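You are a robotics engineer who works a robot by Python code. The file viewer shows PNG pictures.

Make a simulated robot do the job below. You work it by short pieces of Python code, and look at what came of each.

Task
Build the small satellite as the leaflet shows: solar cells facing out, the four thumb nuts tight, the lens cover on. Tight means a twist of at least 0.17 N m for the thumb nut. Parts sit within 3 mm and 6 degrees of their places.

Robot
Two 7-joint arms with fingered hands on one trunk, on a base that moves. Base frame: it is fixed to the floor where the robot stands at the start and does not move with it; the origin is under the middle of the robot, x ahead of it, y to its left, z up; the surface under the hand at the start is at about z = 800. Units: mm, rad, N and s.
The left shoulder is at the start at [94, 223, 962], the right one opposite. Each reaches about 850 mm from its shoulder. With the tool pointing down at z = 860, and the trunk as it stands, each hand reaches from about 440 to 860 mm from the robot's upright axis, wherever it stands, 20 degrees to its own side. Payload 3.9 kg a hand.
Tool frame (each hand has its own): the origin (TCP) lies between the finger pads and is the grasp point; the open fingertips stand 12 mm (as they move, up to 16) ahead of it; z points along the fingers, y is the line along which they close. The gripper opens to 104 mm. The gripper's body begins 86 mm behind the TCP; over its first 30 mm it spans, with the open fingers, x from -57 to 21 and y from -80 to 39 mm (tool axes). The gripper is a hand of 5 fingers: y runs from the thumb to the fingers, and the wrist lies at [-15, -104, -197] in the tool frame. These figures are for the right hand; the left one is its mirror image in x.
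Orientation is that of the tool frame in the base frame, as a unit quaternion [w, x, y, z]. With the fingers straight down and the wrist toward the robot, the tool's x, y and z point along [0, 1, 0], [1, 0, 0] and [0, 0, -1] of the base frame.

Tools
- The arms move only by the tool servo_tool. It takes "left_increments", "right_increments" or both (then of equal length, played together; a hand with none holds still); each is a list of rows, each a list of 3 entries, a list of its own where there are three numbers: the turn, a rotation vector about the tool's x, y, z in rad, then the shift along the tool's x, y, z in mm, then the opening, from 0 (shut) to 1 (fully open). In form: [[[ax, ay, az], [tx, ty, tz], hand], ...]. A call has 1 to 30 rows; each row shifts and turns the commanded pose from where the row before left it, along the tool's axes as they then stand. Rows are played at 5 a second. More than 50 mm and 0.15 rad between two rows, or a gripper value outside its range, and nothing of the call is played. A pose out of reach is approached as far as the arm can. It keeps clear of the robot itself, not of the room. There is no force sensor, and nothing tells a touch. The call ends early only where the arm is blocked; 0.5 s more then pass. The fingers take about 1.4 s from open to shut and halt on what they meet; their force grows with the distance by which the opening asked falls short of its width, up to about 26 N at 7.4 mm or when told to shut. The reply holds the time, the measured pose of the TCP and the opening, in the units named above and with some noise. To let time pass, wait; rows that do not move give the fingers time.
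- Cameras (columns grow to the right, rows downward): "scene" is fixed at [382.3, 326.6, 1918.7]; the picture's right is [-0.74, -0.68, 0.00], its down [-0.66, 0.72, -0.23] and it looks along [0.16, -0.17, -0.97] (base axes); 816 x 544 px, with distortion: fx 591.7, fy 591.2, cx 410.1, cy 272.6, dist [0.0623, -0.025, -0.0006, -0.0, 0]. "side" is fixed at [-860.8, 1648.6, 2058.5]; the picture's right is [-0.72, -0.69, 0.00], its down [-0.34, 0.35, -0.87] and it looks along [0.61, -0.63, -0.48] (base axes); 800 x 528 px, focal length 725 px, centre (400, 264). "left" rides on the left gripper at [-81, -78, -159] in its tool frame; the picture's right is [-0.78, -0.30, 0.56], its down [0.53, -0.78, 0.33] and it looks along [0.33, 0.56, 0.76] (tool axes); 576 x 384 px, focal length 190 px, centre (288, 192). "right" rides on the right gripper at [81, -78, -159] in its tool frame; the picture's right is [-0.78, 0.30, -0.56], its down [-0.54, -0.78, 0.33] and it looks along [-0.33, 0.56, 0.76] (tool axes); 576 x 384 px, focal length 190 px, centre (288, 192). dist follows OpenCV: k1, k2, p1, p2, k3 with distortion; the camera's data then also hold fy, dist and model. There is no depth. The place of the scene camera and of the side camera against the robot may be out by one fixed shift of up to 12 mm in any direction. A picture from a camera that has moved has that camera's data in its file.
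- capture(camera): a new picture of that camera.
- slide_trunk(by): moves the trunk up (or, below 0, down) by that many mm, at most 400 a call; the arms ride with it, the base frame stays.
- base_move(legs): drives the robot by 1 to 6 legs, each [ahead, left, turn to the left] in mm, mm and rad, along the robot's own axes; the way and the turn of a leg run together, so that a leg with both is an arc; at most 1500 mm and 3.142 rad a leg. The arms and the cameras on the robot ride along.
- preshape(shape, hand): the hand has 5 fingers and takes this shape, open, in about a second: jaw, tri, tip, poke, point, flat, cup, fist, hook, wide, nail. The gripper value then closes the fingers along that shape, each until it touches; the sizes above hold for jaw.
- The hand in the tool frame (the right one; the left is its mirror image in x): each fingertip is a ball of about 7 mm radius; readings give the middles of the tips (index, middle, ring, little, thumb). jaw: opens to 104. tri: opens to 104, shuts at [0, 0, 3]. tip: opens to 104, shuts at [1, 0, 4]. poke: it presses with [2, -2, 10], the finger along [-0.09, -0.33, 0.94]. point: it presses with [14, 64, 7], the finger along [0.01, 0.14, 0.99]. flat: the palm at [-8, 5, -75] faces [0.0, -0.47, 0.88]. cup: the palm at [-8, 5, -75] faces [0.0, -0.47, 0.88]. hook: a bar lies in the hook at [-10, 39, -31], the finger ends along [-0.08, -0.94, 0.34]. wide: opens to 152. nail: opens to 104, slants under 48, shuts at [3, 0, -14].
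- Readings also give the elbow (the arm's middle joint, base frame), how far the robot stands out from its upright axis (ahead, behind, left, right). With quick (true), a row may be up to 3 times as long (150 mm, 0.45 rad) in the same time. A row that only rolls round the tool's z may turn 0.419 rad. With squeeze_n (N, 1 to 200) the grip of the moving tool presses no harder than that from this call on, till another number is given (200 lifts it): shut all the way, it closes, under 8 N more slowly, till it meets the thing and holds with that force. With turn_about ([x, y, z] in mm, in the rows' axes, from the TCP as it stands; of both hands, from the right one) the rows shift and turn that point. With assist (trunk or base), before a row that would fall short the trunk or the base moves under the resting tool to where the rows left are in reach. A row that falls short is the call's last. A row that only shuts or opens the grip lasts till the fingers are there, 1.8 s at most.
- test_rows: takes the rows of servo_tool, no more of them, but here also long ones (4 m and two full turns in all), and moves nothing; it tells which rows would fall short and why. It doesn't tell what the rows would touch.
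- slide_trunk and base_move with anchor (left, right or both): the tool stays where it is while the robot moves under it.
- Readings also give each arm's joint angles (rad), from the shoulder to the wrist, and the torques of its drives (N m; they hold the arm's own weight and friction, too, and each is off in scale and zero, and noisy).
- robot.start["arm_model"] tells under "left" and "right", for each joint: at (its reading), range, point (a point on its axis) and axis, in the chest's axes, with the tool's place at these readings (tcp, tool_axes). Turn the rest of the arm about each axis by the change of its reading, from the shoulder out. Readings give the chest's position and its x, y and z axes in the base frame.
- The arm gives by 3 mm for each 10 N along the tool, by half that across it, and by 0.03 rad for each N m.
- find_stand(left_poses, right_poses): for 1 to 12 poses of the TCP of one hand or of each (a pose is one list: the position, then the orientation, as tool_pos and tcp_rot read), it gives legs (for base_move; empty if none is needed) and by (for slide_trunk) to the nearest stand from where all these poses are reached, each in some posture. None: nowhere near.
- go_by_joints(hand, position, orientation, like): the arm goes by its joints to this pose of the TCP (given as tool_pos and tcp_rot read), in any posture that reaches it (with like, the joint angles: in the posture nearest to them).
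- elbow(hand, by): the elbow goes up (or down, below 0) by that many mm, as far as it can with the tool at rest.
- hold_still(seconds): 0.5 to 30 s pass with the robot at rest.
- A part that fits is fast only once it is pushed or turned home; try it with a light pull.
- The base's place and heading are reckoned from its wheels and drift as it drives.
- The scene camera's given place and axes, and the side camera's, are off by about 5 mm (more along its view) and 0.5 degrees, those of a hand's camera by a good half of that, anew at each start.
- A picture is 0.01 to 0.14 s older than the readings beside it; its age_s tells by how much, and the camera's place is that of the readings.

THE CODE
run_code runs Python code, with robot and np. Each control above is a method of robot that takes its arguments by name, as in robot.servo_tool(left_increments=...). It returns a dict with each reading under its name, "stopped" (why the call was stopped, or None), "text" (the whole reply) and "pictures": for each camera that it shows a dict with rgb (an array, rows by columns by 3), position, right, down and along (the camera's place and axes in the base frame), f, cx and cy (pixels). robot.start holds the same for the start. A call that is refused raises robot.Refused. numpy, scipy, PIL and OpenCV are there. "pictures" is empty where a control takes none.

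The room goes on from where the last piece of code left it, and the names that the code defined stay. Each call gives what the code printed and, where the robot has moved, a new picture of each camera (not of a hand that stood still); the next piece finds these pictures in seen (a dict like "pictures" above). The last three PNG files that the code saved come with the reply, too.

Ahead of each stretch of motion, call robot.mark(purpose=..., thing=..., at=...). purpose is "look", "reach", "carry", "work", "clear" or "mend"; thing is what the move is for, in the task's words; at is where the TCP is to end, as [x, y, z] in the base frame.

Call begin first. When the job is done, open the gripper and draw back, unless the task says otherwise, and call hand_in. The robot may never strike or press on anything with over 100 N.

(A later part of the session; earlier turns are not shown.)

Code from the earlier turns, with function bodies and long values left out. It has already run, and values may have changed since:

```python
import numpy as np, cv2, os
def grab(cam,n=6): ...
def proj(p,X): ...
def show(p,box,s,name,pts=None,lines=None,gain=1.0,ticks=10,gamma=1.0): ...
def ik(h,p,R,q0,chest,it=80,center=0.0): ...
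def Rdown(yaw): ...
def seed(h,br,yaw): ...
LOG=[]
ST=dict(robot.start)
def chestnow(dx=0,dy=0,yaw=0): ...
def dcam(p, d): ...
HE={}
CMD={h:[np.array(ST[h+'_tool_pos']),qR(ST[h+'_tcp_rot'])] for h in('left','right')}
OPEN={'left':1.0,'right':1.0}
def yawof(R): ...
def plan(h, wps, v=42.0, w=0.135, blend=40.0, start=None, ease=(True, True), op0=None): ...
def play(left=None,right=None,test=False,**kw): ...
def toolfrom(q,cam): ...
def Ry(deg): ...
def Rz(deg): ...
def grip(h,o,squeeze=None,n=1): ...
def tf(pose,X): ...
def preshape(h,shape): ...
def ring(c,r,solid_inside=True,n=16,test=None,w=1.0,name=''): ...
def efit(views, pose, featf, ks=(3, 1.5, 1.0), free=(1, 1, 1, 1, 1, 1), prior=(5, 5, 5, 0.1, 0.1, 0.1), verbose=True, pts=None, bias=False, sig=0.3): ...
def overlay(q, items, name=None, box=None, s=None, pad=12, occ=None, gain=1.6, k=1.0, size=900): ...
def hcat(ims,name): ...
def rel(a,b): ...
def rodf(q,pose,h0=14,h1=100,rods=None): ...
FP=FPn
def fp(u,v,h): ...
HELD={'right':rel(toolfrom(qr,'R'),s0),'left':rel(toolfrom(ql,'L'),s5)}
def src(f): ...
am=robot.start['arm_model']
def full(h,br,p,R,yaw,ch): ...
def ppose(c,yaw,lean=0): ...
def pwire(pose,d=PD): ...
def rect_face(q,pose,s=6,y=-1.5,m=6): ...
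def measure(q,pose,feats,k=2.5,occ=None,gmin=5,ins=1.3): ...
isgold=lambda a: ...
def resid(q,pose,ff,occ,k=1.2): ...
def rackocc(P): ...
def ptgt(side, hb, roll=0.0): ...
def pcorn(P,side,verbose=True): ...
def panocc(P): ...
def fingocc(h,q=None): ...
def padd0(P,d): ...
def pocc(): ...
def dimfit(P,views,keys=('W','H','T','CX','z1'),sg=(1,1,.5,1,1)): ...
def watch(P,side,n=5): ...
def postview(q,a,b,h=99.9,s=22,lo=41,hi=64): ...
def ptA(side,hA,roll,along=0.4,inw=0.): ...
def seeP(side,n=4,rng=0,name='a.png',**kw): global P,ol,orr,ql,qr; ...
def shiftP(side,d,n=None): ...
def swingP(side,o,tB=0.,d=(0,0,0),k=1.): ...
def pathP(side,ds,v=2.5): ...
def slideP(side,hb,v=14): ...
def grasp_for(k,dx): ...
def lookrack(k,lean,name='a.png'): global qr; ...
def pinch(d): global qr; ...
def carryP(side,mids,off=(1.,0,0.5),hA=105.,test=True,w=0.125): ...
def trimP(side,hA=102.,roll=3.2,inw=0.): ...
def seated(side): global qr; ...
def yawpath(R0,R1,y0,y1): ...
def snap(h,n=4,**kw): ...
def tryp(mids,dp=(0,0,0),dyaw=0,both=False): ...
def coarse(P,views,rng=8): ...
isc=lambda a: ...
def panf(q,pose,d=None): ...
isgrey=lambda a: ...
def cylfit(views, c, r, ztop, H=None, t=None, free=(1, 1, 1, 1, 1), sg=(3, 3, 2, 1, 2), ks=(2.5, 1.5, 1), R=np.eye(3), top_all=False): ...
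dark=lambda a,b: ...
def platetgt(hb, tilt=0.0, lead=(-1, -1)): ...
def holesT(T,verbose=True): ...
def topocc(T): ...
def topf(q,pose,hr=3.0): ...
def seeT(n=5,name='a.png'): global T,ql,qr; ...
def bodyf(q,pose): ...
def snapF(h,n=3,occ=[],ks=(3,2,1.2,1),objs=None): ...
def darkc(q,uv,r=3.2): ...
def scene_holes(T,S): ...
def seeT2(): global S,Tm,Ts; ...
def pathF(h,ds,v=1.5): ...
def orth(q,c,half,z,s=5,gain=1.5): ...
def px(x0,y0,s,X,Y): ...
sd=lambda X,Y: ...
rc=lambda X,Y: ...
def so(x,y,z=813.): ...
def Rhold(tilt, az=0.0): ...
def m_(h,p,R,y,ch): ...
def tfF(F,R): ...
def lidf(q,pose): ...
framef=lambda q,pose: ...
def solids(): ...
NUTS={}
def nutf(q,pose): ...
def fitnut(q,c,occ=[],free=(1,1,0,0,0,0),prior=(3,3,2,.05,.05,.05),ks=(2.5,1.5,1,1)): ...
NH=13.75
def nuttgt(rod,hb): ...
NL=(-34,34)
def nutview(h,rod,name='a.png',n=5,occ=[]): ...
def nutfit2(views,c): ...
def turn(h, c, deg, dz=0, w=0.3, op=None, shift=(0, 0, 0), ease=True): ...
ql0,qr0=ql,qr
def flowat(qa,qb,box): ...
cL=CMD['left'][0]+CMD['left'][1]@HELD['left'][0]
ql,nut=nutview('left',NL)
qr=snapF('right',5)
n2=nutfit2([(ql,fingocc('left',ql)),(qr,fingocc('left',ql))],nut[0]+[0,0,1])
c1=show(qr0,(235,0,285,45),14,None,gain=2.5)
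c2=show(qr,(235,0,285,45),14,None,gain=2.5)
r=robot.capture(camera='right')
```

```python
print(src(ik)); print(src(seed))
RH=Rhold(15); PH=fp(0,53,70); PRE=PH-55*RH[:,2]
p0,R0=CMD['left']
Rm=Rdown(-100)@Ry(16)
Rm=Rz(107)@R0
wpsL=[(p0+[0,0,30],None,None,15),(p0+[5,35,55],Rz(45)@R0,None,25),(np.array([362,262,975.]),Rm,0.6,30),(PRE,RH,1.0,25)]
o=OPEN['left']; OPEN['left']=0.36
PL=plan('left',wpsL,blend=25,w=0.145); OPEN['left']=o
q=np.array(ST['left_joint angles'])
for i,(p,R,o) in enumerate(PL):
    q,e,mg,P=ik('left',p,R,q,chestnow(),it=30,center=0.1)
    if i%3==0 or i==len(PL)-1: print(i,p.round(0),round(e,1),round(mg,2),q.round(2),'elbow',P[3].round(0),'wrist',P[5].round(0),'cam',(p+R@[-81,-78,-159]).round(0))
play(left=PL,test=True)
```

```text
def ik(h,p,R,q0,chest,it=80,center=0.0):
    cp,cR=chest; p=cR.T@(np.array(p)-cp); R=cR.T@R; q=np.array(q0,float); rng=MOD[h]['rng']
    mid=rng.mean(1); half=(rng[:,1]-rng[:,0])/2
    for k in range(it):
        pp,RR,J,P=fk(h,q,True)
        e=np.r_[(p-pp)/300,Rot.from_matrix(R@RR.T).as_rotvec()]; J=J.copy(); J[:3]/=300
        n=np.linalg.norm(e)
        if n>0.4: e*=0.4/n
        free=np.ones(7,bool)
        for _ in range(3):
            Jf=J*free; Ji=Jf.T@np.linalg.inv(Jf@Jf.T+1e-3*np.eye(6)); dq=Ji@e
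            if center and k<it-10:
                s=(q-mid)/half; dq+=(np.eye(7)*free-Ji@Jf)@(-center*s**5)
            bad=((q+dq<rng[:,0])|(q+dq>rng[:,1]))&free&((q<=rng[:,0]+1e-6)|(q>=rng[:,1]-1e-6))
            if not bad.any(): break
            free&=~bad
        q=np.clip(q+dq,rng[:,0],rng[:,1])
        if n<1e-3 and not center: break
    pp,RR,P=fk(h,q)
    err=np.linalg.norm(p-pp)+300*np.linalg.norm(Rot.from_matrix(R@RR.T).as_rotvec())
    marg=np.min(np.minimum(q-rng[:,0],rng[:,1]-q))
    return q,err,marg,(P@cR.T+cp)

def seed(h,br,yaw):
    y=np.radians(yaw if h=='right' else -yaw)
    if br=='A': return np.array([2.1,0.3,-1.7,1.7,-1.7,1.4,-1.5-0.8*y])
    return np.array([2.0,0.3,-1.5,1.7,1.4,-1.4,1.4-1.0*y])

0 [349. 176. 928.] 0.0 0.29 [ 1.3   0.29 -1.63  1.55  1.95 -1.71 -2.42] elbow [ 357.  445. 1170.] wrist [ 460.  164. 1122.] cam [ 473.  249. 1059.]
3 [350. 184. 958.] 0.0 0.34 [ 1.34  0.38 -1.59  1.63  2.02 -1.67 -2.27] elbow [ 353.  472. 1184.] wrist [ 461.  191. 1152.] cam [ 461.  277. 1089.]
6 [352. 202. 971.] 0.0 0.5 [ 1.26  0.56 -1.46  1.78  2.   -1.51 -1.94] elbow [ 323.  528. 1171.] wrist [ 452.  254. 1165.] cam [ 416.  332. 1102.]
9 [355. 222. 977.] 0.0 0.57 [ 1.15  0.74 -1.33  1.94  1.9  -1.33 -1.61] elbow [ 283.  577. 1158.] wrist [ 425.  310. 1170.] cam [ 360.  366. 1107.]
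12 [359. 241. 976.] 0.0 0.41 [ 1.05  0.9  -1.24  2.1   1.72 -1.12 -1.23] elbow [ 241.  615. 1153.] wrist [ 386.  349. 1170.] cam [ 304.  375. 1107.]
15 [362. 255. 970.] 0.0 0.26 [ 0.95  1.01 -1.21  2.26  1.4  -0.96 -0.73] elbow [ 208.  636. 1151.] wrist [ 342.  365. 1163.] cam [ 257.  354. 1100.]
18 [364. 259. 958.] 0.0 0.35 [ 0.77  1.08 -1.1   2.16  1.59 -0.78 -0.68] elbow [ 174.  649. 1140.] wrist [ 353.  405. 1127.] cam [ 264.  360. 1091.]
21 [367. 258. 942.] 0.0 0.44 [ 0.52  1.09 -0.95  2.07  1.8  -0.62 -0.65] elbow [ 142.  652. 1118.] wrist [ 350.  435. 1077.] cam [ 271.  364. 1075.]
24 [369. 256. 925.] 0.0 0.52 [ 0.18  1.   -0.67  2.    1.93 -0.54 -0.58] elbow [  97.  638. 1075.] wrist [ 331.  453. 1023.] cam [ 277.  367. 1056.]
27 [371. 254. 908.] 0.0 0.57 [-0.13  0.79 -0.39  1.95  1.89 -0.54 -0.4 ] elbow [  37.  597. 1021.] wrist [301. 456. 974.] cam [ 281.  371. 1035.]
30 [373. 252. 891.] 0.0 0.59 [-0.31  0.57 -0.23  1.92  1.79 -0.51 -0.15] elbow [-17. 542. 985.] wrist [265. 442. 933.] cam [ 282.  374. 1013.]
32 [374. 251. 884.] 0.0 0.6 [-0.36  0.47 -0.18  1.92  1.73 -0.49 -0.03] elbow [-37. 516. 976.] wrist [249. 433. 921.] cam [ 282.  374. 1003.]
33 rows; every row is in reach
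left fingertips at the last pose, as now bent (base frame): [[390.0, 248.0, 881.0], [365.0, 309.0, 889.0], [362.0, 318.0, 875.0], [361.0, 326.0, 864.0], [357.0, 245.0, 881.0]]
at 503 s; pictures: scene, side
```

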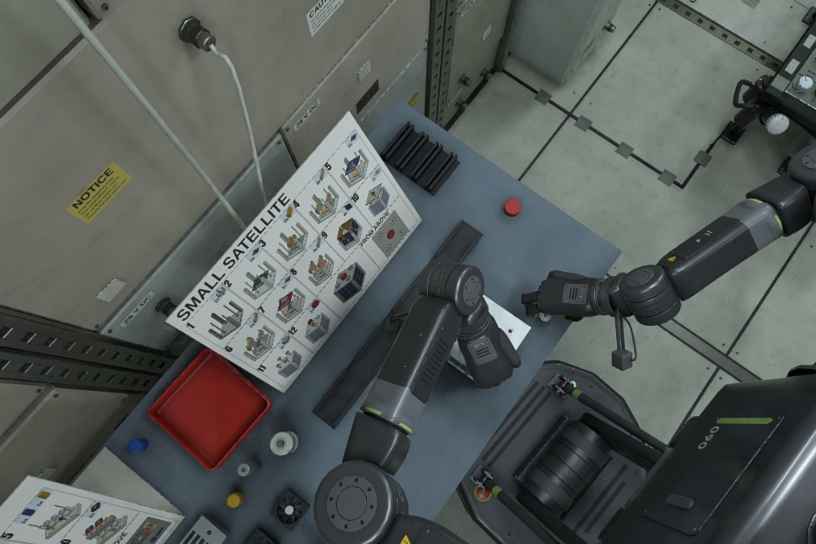

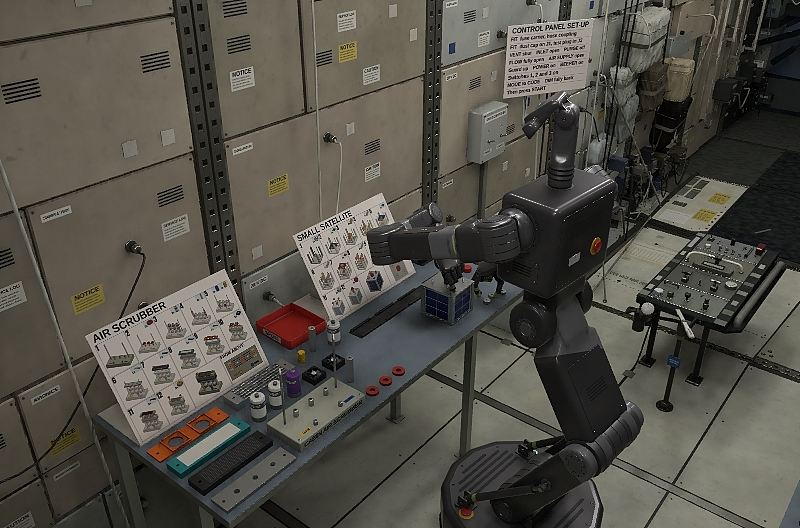

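```python
robot.mark(purpose='clear',thing='thumb nut',at=(p0+[0,0,30]).round(1).tolist())
grip('left',0.36)
NUTS['NL']=fp(*NL,123.7)
PL=plan('left',wpsL,blend=25,w=0.149)
print(len(PL))
PR=plan('right',[(np.array([323.5,20.7,817.5]),None,0.33,5)])
PR=[(CMD['right'][0],CMD['right'][1],OPEN['right'])]*(min(len(PL),30)-len(PR))+PR
robot.mark(purpose='reach',thing='satellite frame, to steady it; next thumb nut',at=PRE.round(1).tolist())
if len(PL)>30:
    idx=np.linspace(0,len(PL)-1,31)[1:]
    PL=plan('left',wpsL[:2]+[(np.array([362,258,972.]),Rz(92)@R0,0.6,30),(PRE,RH,1.0,25)],blend=25,w=0.149); print(len(PL))
play(left=PL,right=PR)
preshape('left','wide')
qr=snapF('right',5); ql=snapF('left',5)
```

```text
t 504.8 left pos [348.2 174.  921.4] yaw 152.8 err [-0.4 -1.5 -2. ] rot [ 5.  1. -4.] grip 36.6 q [ 1.26  0.28 -1.61  1.53  1.91 -1.73 -2.42]
[[0.2, 26.0, 3.8], [9.1, -4.4, -47.5], [24.9, -7.3, -56.0], [35.0, -7.6, -61.4], [0.7, -26.1, 3.7]]
32
31
t 512.6 left pos [374.4 249.8 882.1] yaw 6.2 err [-0.  -1.2 -1.9] rot [ 3. -2. -2.] grip 99.0 q [-0.22  0.77 -0.52  1.91  2.42 -0.18 -0.53]
t 512.6 right pos [325.5  20.4 815.8] yaw 30.2 err [ 2.  -0.3 -1.7] rot [1. 2. 3.] grip 33.6 q [ 0.54  0.95 -1.42  2.24  0.12 -0.99  1.01]
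wide 149.5 [[-6.1, 81.5, -14.4], [11.1, 77.9, -11.0], [29.7, 75.6, -12.8], [47.4, 70.6, -30.2], [-0.1, -83.4, -13.2]]
camfit R edges 245 0.14 holes 2 moved [-0.13  0.72  1.46]
right seen [323.9  20.1 817.5] yaw 30.07 minus cmd [ 0.4 -0.6  0. ] [-0.3  3.5  1.3]
camfit L edges 244 0.1 holes 3 moved [0.49 1.21 0.79]
left seen [374.9 252.2 882. ] yaw 6.41 minus cmd [ 0.5  1.2 -2. ] [ 4.6 -0.7  1. ]
at 514 s; pictures: scene, right, left, side
```

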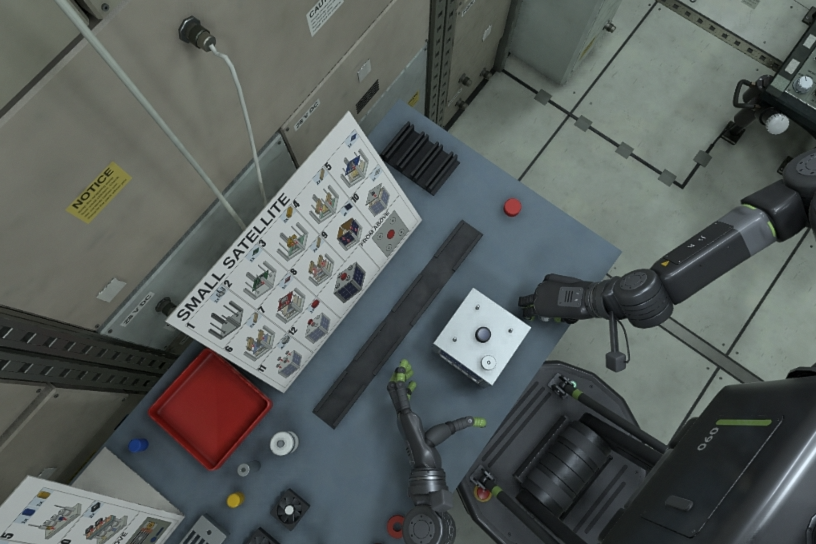

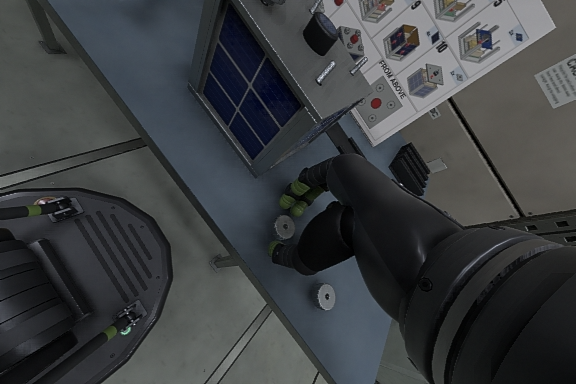

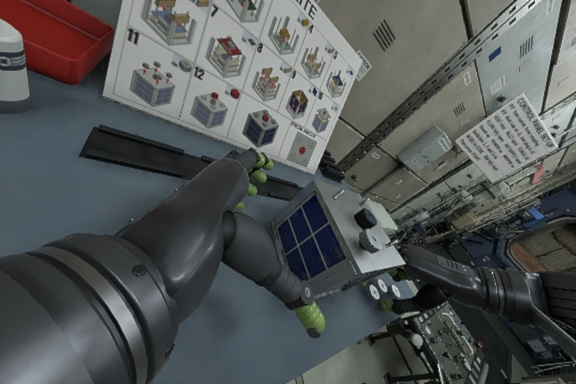

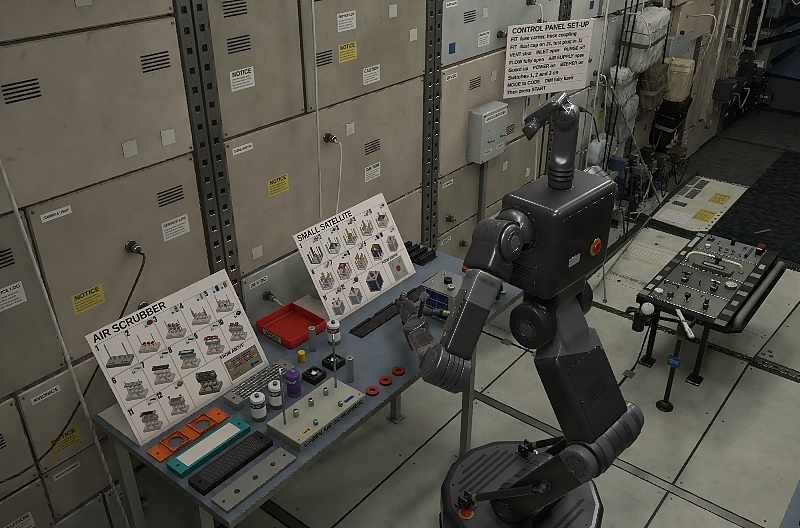

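```python
L=[proj(qr,np.array([fp(-60,v,10),fp(-60,v,95)])) for v in(60,50,45,-45,-50,-60)]
c1=show(qr,(180,0,340,185),5,None,lines=L,gain=2.2)
L=[proj(ql,np.array([fp(u,60,10),fp(u,60,95)])) for u in(60,50,45,-45,-50,-60)]
c2=show(ql,(260,170,420,310),5,None,lines=L,gain=2.)
hcat([c1,c2],'a.png')
n1=fitnut(qr,[324.5,19.7,813.5],fingocc('right',qr))
u=proj(qr,n1[0])[0]
n2=nutfit2([(ql,[])],fp(*NL,123.7)); print((n2[0]-fp(*NL,0))@FP[1])
hcat([overlay(qr,[(n1,nutf(qr,n1))],None,pad=25,size=600),overlay(ql,[(n2,nutf(ql,n2))],None,pad=15,size=600)],'b.png')
```

```text
p [324.31  19.67 813.5 ] yaw 0.00 pitch 0.00 roll 0.00 n,med [(48, 0.16)] sd [0.09 0.08 0.  ] [0. 0. 0.] 
p [349.12 175.94 923.29] yaw 0.00 pitch 0.00 roll 0.00 n,med [(34, 0.2)] sd [0.33 0.85 0.38] [0. 0. 0.] 
[  0.5636139    0.34457464 123.47942789]
at 514 s; pictures: a.png, b.png
```

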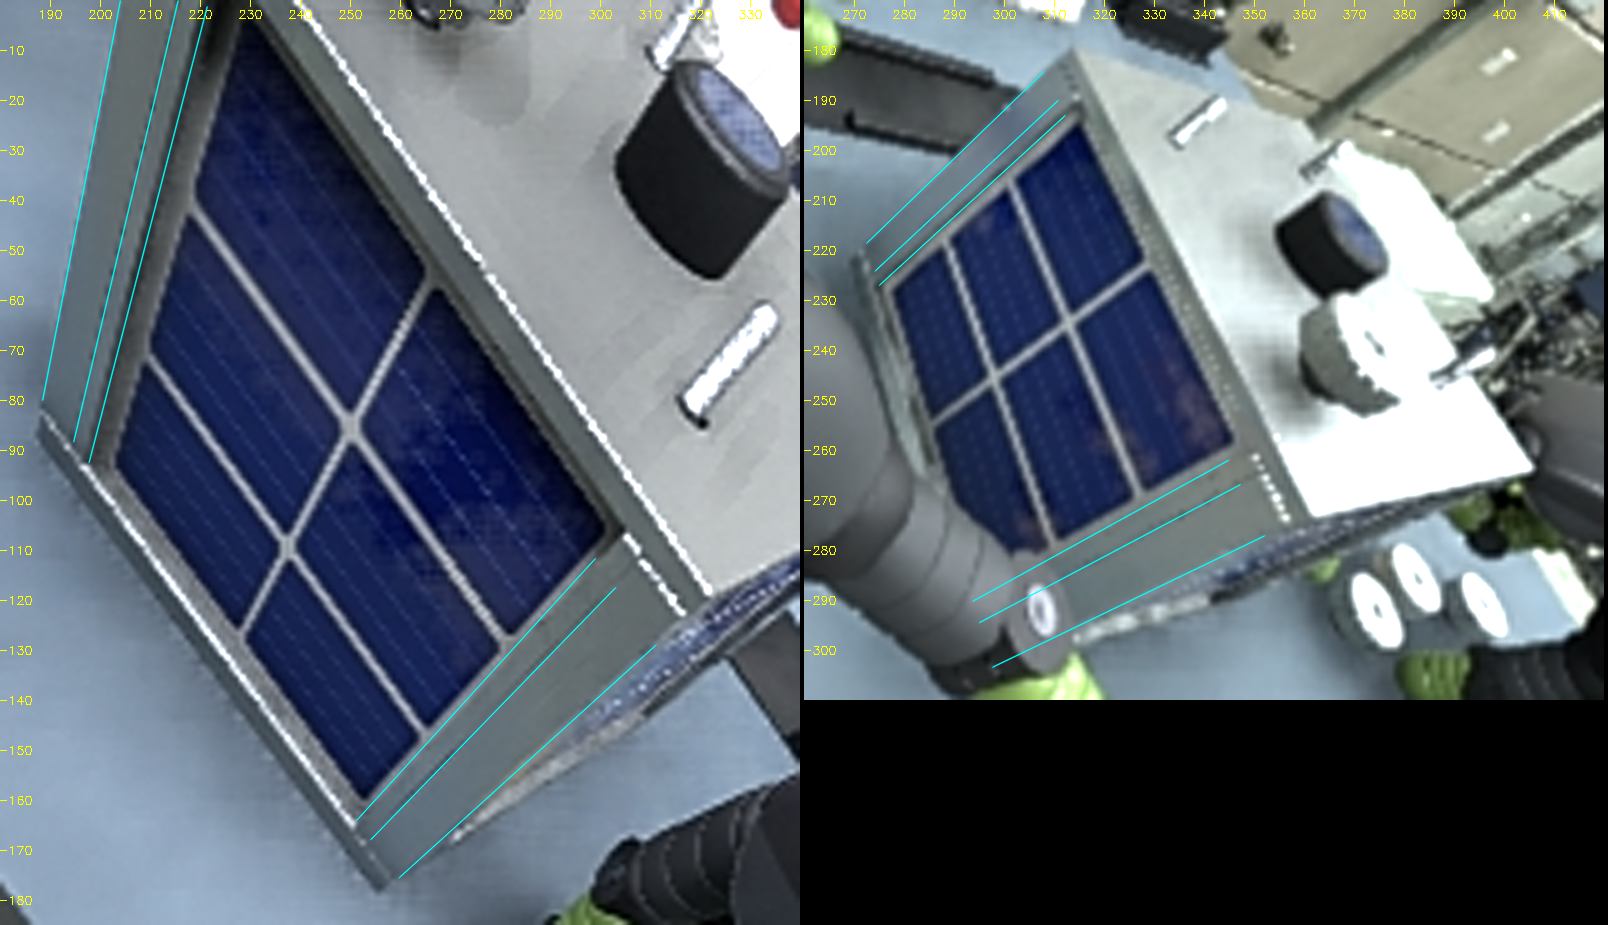

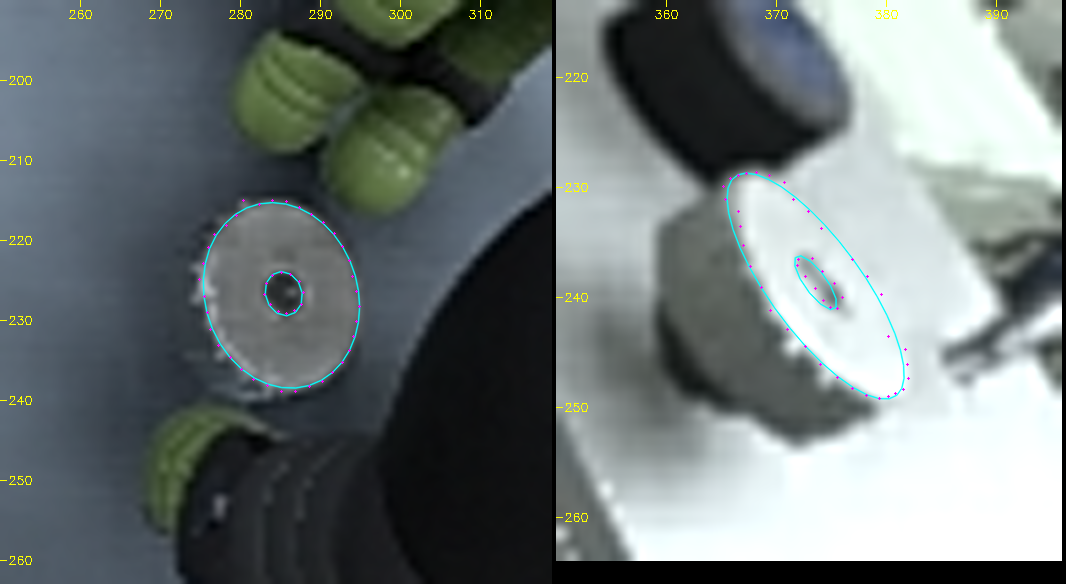

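```python
print(ST['t'],CMD['left'][0].round(1),CMD['right'][0].round(1),OPEN)
PH=fp(1.5,51,70)-np.array([0.5,1.2,-2.0])
robot.mark(purpose='reach',thing='satellite frame, to steady it; next thumb nut',at=PH.round(1).tolist())
PL=plan('left',[(PH,RH,0.90,12)])
PR=plan('right',[(CMD['right'][0]+[-0.1,0,-2.4],None,0.30,1.)])
play(left=PL,right=PR)
print(ST['left_fingertips'],ST['right_fingertips'])
ql=snapF('left',5); qr=snapF('right',5)
p,R=toolfrom(ql,'L')
for t in ST['left_fingertips']: print((((p+R@np.array(t))-FP[0])@FP[1]).round(1))
n1=fitnut(qr,[324.3,19.7,813.5],fingocc('right',qr)); print('nut in tool',rel(toolfrom(qr,'R'),n1)[0].round(2))
```

```text
513.5 [374.4 251.  884. ] [323.5  20.7 817.5] {'left': 1.0, 'right': 0.33}
t 515.5 left pos [381.8 192.7 870.3] yaw 6.6 err [ 0.3 -2.5 -1.5] rot [ 5. -3.  4.] grip 140.8 q [-0.1   0.67 -0.69  1.87  2.34 -0.06 -0.51]
t 515.5 right pos [325.1  19.1 813.2] yaw 30.2 err [ 1.7 -1.6 -1.9] rot [1. 2. 3.] grip 31.0 q [ 0.53  0.94 -1.42  2.23  0.12 -0.98  1.01]
[[-5.1, 75.1, -7.9], [11.1, 76.8, -8.1], [27.0, 76.5, -11.0], [44.3, 72.4, -31.6], [-0.1, -76.1, -9.3]] [[8.5, 21.9, 3.5], [-9.3, 23.1, 4.1], [-25.2, -6.8, -56.5], [-36.5, -7.7, -62.2], [-0.4, -24.2, 3.5]]
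camfit L edges 203 0.13 holes 3 moved [1.31 2.16 1.38]
left seen [382.6 196.  869.6] yaw 6.41 minus cmd [ 1.1  0.8 -2.2] [5.4 0.8 1. ]
camfit R edges 232 0.13 holes 2 moved [-0.06  0.5   1.89]
right seen [324.3  20.5 815.2] yaw 30.07 minus cmd [ 0.9 -0.2  0.1] [0.5 3.8 1.2]
[77.1 56.9 76.8]
[78.8 61.4 61.2]
[78.5 68.3 46.6]
[74.4 92.8 35.4]
[-74.1  59.4  72.3]
p [324.24  19.72 813.5 ] yaw 0.00 pitch 0.00 roll 0.00 n,med [(46, 0.14)] sd [0.09 0.08 0.  ] [0. 0. 0.] 
nut in tool [-0.67 -0.49  1.68]
at 515 s; pictures: scene, left, side
```

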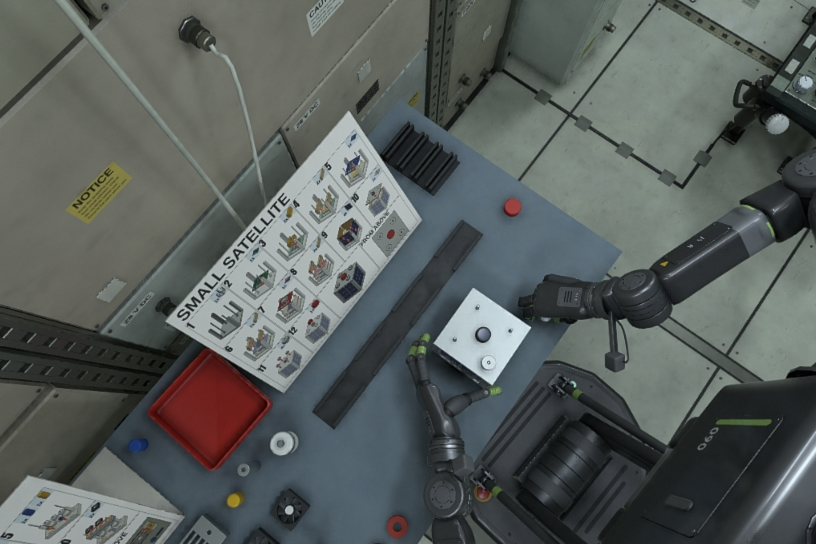

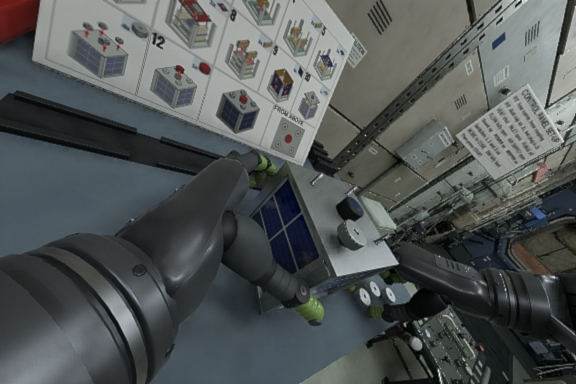

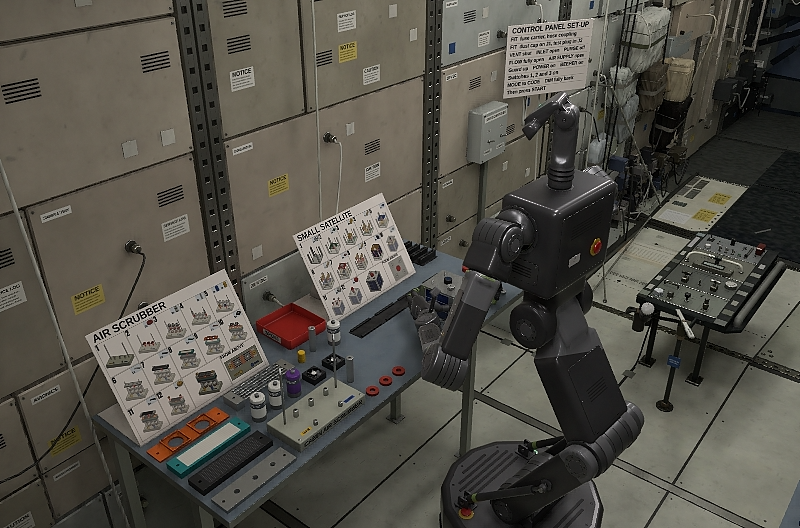

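```python
PL=plan('left',[(CMD['left'][0]+FP[1]@[-1.4,0,0],None,0.84,2)])
play(left=PL)
play(left=[(CMD['left'][0],CMD['left'][1],0.)],right=[(CMD['right'][0],CMD['right'][1],0.)],squeeze_n=12)
print(ST['left_fingertips'],ST['right_fingertips'])
static=['nut2','nut3']
ql=snapF('left',5); qr=snapF('right',5)
p,R=toolfrom(ql,'L')
for t in ST['left_fingertips']: print((((p+R@np.array(t))-FP[0])@FP[1]).round(1))
n1=fitnut(qr,[324.3,19.7,813.5],fingocc('right',qr)); print('nut in tool',rel(toolfrom(qr,'R'),n1)[0].round(2))
overlay(qr,[(n1,nutf(qr,n1))],'a.png',pad=25,size=600);
print(ST['left_joint torques'],ST['right_joint torques'])
```

```text
t 517.0 left pos [380.2 193.4 868.6] yaw 6.5 err [ 0.1 -1.6 -3.2] rot [ 5. -4.  3.] grip 130.3 q [-0.11  0.67 -0.68  1.87  2.34 -0.06 -0.52]
t 518.6 left pos [379.4 193.7 869.1] yaw 6.3 err [-0.7 -1.3 -2.7] rot [ 6. -4. -0.] grip 118.4 q [-0.11  0.67 -0.68  1.87  2.34 -0.06 -0.52]
t 518.6 right pos [325.   19.3 813.2] yaw 30.2 err [ 1.6 -1.4 -1.9] rot [1. 2. 3.] grip 16.3 q [ 0.53  0.94 -1.42  2.23  0.12 -0.98  1.01]
[[-6.1, 65.9, -2.3], [10.7, 65.6, 0.1], [27.2, 64.2, -1.4], [42.9, 57.0, -19.7], [-0.2, -65.8, -1.8]] [[9.0, 14.3, 4.4], [-9.9, 13.6, 3.3], [-25.8, -6.6, -61.5], [-35.9, -7.6, -65.9], [0.9, -16.6, 2.9]]
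camfit L edges 200 0.11 holes 2 moved [0.61 1.15 0.63]
left seen [380.7 197.3 868.9] yaw 6.25 minus cmd [ 0.6  2.3 -2.9] [ 4.7 -2.6 -1.7]
camfit R edges 240 0.09 holes 1 moved [0.27 0.07 2.  ]
right seen [324.7  20.7 815.2] yaw 30.20 minus cmd [1.3 0.  0.1] [-0.8  3.8  3.4]
[66.2 52.6 75.8]
[66.  54.7 58.9]
[64.7 60.5 43.4]
[57.5 82.3 33. ]
[-65.4  53.9  69.5]
p [327.19  21.24 813.5 ] yaw 0.00 pitch 0.00 roll 0.00 n,med [(20, 0.13)] sd [0.12 0.11 0.  ] [0. 0. 0.] 
nut in tool [-0.83  2.45  1.7 ]
[3.49, 2.43, 3.02, 6.98, 0.03, -0.5, -0.07] [5.99, 6.36, 5.77, 5.88, -0.62, 0.35, 0.01]
at 519 s; pictures: scene, right, left, side, a.png
```

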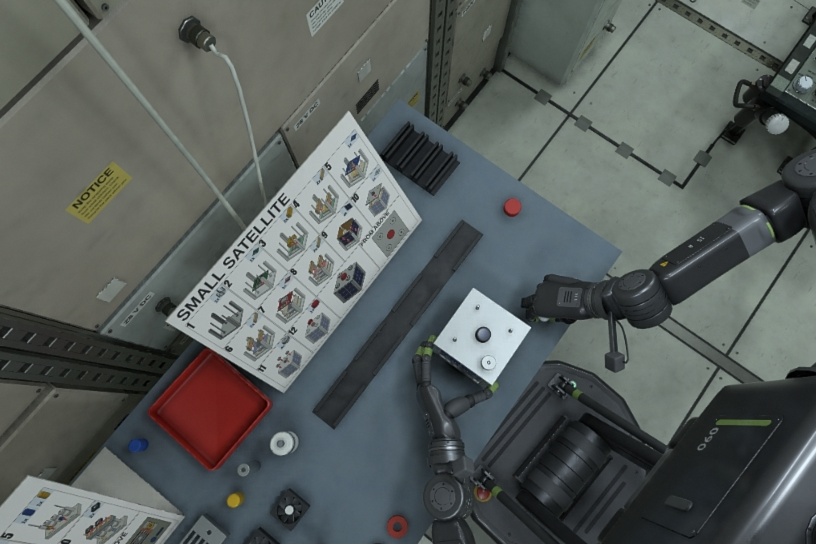

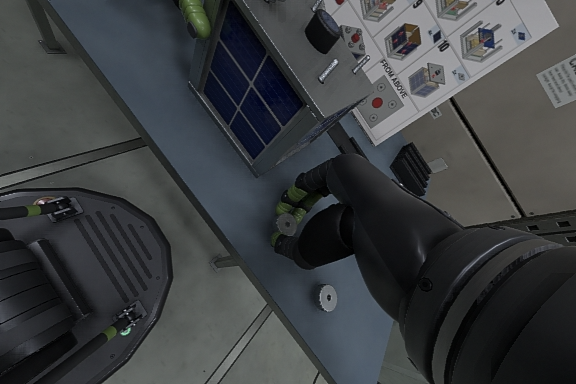

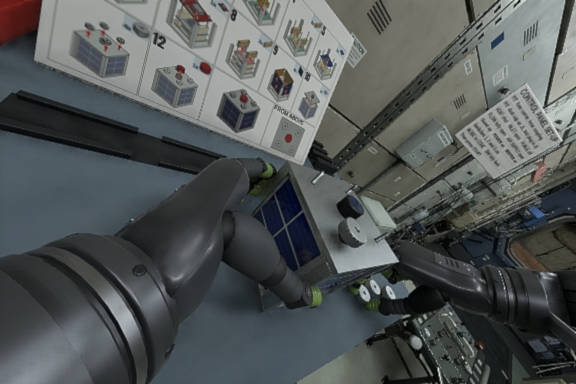

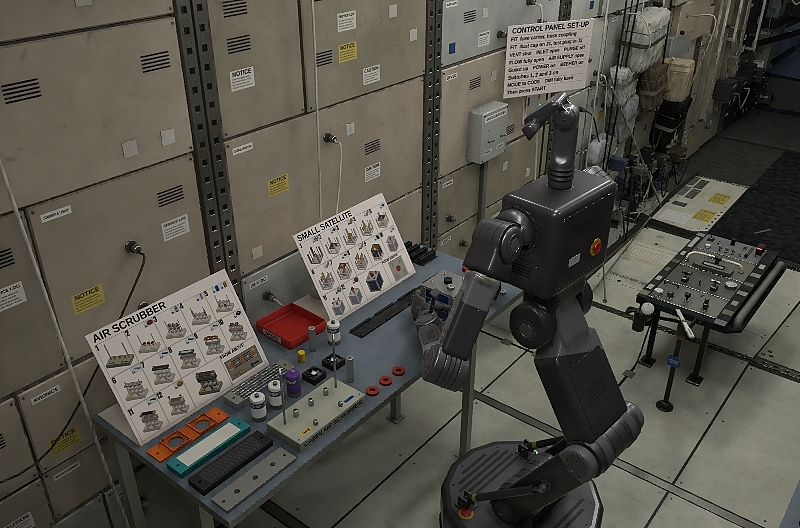

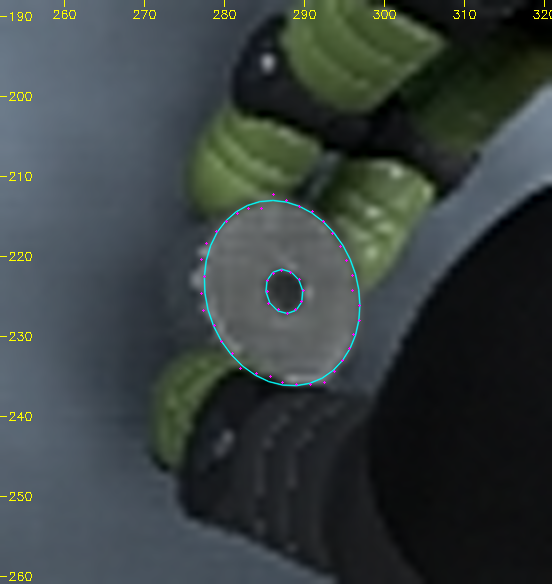

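```python
n1=efit([(qr,fingocc('right',qr)),(ql,fingocc('right',qr))],(np.array([325.5,20.7,814.5]),np.eye(3)),nutf,ks=(2.5,1.5,1,1),free=(1,1,1,1,1,0),prior=(3,3,3,.15,.15,.05))
print('nut in tool',rel(toolfrom(qr,'R'),n1)[0].round(2))
Fs=[ring((0,0,0),12,True,36,name='b'),ring((0,0,0),2.85,True,36,name='b'),ring((0,0,-10),12,True,36,name='b')]
u=proj(ql,n1[0])[0]; b=np.r_[u-25,u+25]
hcat([overlay(qr,[(n1,nutf(qr,n1))],None,pad=15,size=600),overlay(ql,[(n1,Fs)],None,box=b,size=600,k=0),show(ql,b,12,None,gain=1.5)],'a.png')
```

```text
p [326.35  21.46 814.7 ] yaw -0.00 pitch 0.07 roll -2.37 n,med [(21, 0.18), (25, 0.07)] sd [0.12 0.13 0.16] [1.18 1.54 0.  ] 
nut in tool [-0.21  1.83  0.5 ]
at 519 s; pictures: a.png
```

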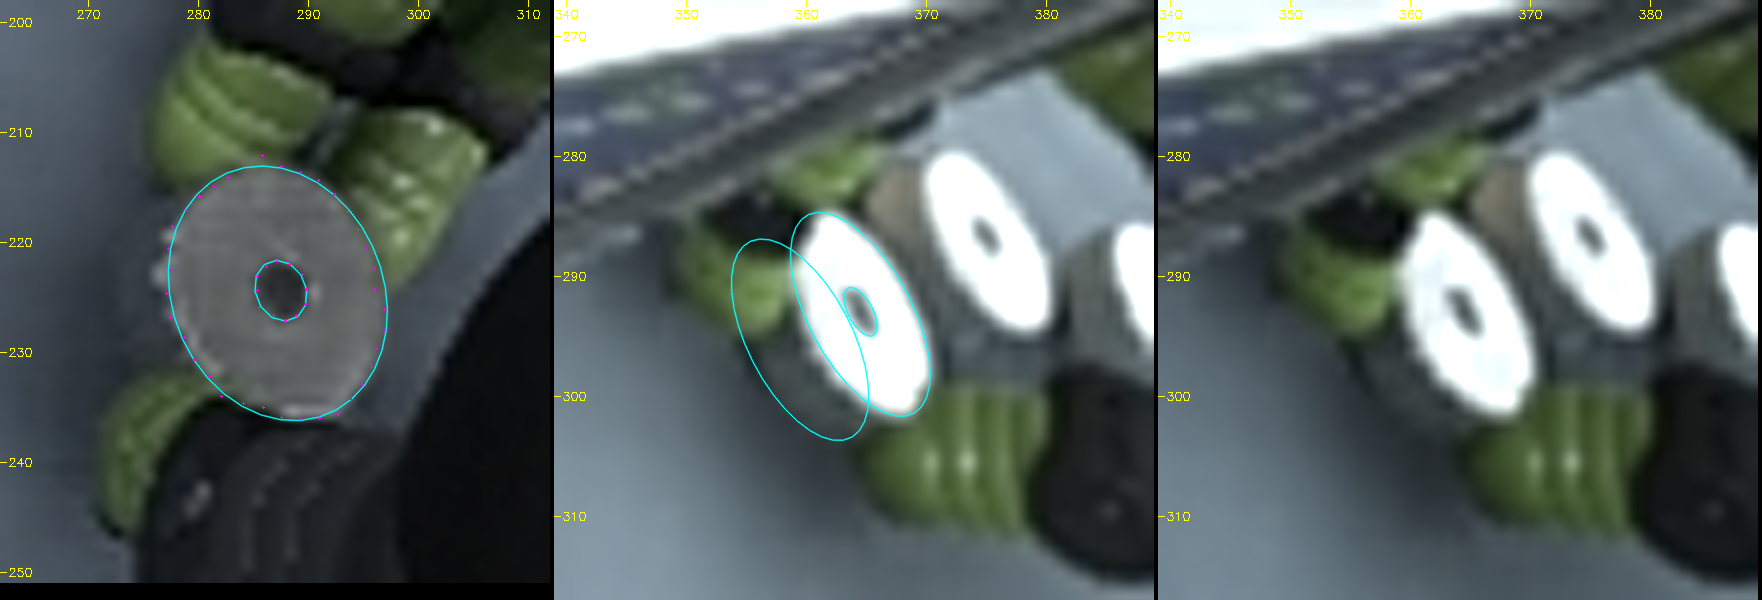

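```python
HELD['right']=(np.array([-0.2,1.8,0.5]),Rdown(0).T)
RODS=dict(NR=(-34,-34),FR=(34,-34),FL=(34,34),NL=(-34,34))
for k,r in RODS.items(): print(k,[(y,)+full('right','B',fp(*r,124),Rdown(y),y,chestnow()) for y in (0,15,30,45,170,185,200,215)])
def tcpfor(c,yaw,off=(0.5,-0.3,0.3)): 
    R=Rdown(yaw); return np.array(c,float)-R@HELD['right'][0]-np.array(off),R
p0=CMD['right'][0]; pH,RHh=tcpfor(fp(*RODS['NR'],122.8+4.5+NH),195)
wps=[(p0+[-1,-4,35],None,None,14),(np.array([326,22,900.]),Rdown(65),None,28),(np.array([338,60,950.]),Rdown(135),None,28),(pH,RHh,None,18)]
PR=plan('right',wps,blend=22,w=0.148); print(len(PR))
q=np.array(ST['right_joint angles'])
for i,(p,R,o) in enumerate(PR):
    q,e,mg,P=ik('right',p,R,q,chestnow(),it=30,center=0.1)
    if i%3==0 or i==len(PR)-1: print(i,p.round(0),round(yawof(R)),round(e,1),round(mg,2),q.round(2),'elbow',P[3].round(0),'cam',(p+R@[81,-78,-159]).round(0))
play(right=PR,test=True);
```

```text
NR [(0, 0.21, 4), (15, 0.18, 4), (30, 0.18, 4), (45, 0.21, 4), (170, 0.44, 6), (185, 0.37, 6), (200, 0.31, 6), (215, 0.27, 6)]
FR [(0, 0.41, 6), (15, 0.39, 4), (30, 0.39, 4), (45, 0.43, 4), (170, 0.34, 6), (185, 0.27, 6), (200, 0.21, 6), (215, 0.18, 6)]
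FL [(0, 0.38, 6), (15, 0.5, 4), (30, 0.49, 4), (45, 0.51, 4), (170, 0.35, 6), (185, 0.26, 6), (200, 0.18, 6), (215, 0.14, 6)]
NL [(0, 0.26, 6), (15, 0.31, 4), (30, 0.28, 4), (45, 0.3, 4), (170, 0.45, 6), (185, 0.37, 6), (200, 0.29, 6), (215, 0.24, 6)]
24
0 [323.  20. 820.] 30 0.0 0.25 [ 0.5   0.95 -1.37  2.26  0.14 -1.02  0.98] elbow [ 154. -330. 1074.] cam [215.  51. 979.]
3 [323.  18. 858.] 35 0.0 0.16 [ 0.52  1.   -1.28  2.35  0.3  -1.03  0.83] elbow [ 152. -340. 1088.] cam [ 213.   39. 1017.]
6 [326.  22. 892.] 60 0.0 0.19 [ 0.72  1.07 -1.29  2.32  0.81 -0.86  0.24] elbow [ 170. -353. 1125.] cam [ 217.   -5. 1051.]
9 [329.  33. 914.] 85 0.0 0.3 [ 0.86  1.01 -1.28  2.21  1.32 -0.92 -0.4 ] elbow [ 199. -342. 1133.] cam [ 242.  -38. 1073.]
12 [334.  46. 932.] 110 0.0 0.44 [ 0.95  0.87 -1.25  2.07  1.63 -1.16 -0.88] elbow [ 238. -313. 1127.] cam [ 284.  -55. 1091.]
15 [339.  62. 945.] 135 0.0 0.6 [ 1.08  0.7  -1.32  1.91  1.8  -1.39 -1.23] elbow [ 285. -271. 1133.] cam [ 336.  -51. 1104.]
18 [346.  80. 946.] 160 0.0 0.46 [ 1.23  0.52 -1.48  1.75  1.91 -1.55 -1.58] elbow [ 329. -220. 1157.] cam [ 391.  -23. 1105.]
21 [354. 100. 943.] -175 0.0 0.35 [ 1.36  0.32 -1.65  1.6   1.97 -1.66 -1.93] elbow [ 360. -160. 1186.] cam [ 438.   26. 1102.]
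23 [357. 109. 941.] -165 0.0 0.31 [ 1.41  0.24 -1.72  1.55  1.98 -1.7  -2.08] elbow [ 368. -134. 1199.] cam [ 454.   50. 1100.]
24 rows; every row is in reach
right fingertips at the last pose, as now bent (base frame): [[348.0, 95.0, 936.0], [344.0, 113.0, 936.0], [359.0, 134.0, 1002.0], [357.0, 144.0, 1007.0], [375.0, 111.0, 937.0]]
at 519 s; pictures: scene, side
```

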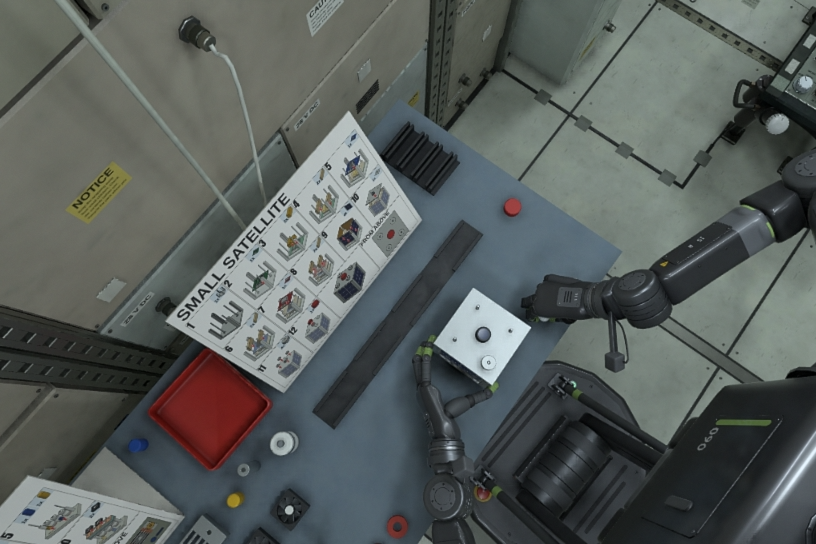

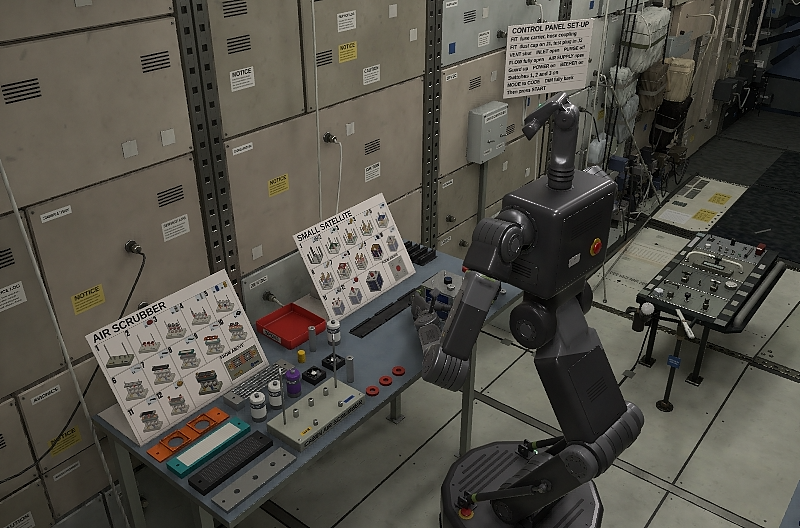

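```python
qs0=dcam(grab('scene',6),HE['S']); qlh0=ql
robot.mark(purpose='carry',thing='thumb nut',at=pH.round(1).tolist())
PL=plan('left',[(CMD['left'][0]+[0,0,-1.0],None,None,0.5)])
play(left=PL,right=PR)
def both(n=5,occ=[]):
    qr=snapF('right',n,occ); ql=snapF('left',n,fingocc('right',qr)+occ); return qr,ql
def nutboth(qr,ql,rod,name='a.png',c=None,tilt=True):
    if c is None: c=tf(toolfrom(qr,'R'),HELD['right'][0][None])[0]
    oc=fingocc('right',qr); ocl=oc+[('cap',n-[0,0,4],n-[0,0,7],12.5) for n in NUTS.values()]
    n=efit([(qr,oc),(ql,ocl)],(np.array(c),np.eye(3)),nutf,ks=(2,1.5,1,1),free=(1,1,1,1,1,0) if tilt else (1,1,1,0,0,0),prior=(2,2,2,.05,.05,.05))
    print('nut rel rod',((n[0]-fp(*rod,0))@FP[1]).round(2),'in tool',rel(toolfrom(qr,'R'),n)[0].round(2))
    ims=[]
    for q,r_ in((qr,30),(ql,25)):
        u=proj(q,n[0]-[0,0,8])[0]; b=np.r_[u-r_,u+r_]
        ims.append(np.vstack([overlay(q,[(n,Fs),(FP,rodf(q,FP,106,122,[rod]))],None,box=b,s=600//(2*r_),k=0),show(q,b.astype(int),600//(2*r_),None,gain=1.6)]))
    hcat(ims,name); return n
qr,ql=both(); n=nutboth(qr,ql,RODS['NR'])
print(ST['left_joint torques'],ST['right_joint torques'])
```

```text
t 524.5 left pos [379.7 195.6 867.9] yaw 6.3 err [-0.4  0.6 -2.9] rot [-2. -7. -1.] grip 116.4 q [-0.12  0.66 -0.66  1.86  2.33 -0.08 -0.52]
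t 524.5 right pos [359.7 108.  939.9] yaw -165.0 err [ 2.3 -0.5 -1.2] rot [-2. -6. -1.] grip 15.6 q [ 1.34  0.25 -1.65  1.55  1.91 -1.75 -2.06]
camfit R edges 270 0.11 holes 2 moved [0.42 2.01 1.16]
right seen [361.3 109.8 940.5] yaw -165.18 minus cmd [ 3.8  1.3 -0.6] [ -6.9 -10.6  -3.2]
camfit L edges 179 0.14 holes 2 moved [0.41 2.52 1.18]
left seen [380.8 198.1 868.1] yaw 6.26 minus cmd [ 0.7  3.1 -2.7] [-0.5 -3.2 -1.6]
p [359.47 109.93 940.34] yaw 0.02 pitch -2.40 roll -0.88 n,med [(21, 0.27), (24, 0.13)] sd [0.11 0.13 0.07] [0.56 1.11 0.  ] 
nut rel rod [  3.55   1.6  140.52] in tool [-0.59  1.69  0.13]
[3.12, 3.98, 2.67, 4.33, 0.06, 0.09, -0.05] [13.03, 0.18, 8.61, 1.85, 0.79, -0.28, 0.04]
at 524 s; pictures: scene, right, side, a.png
```

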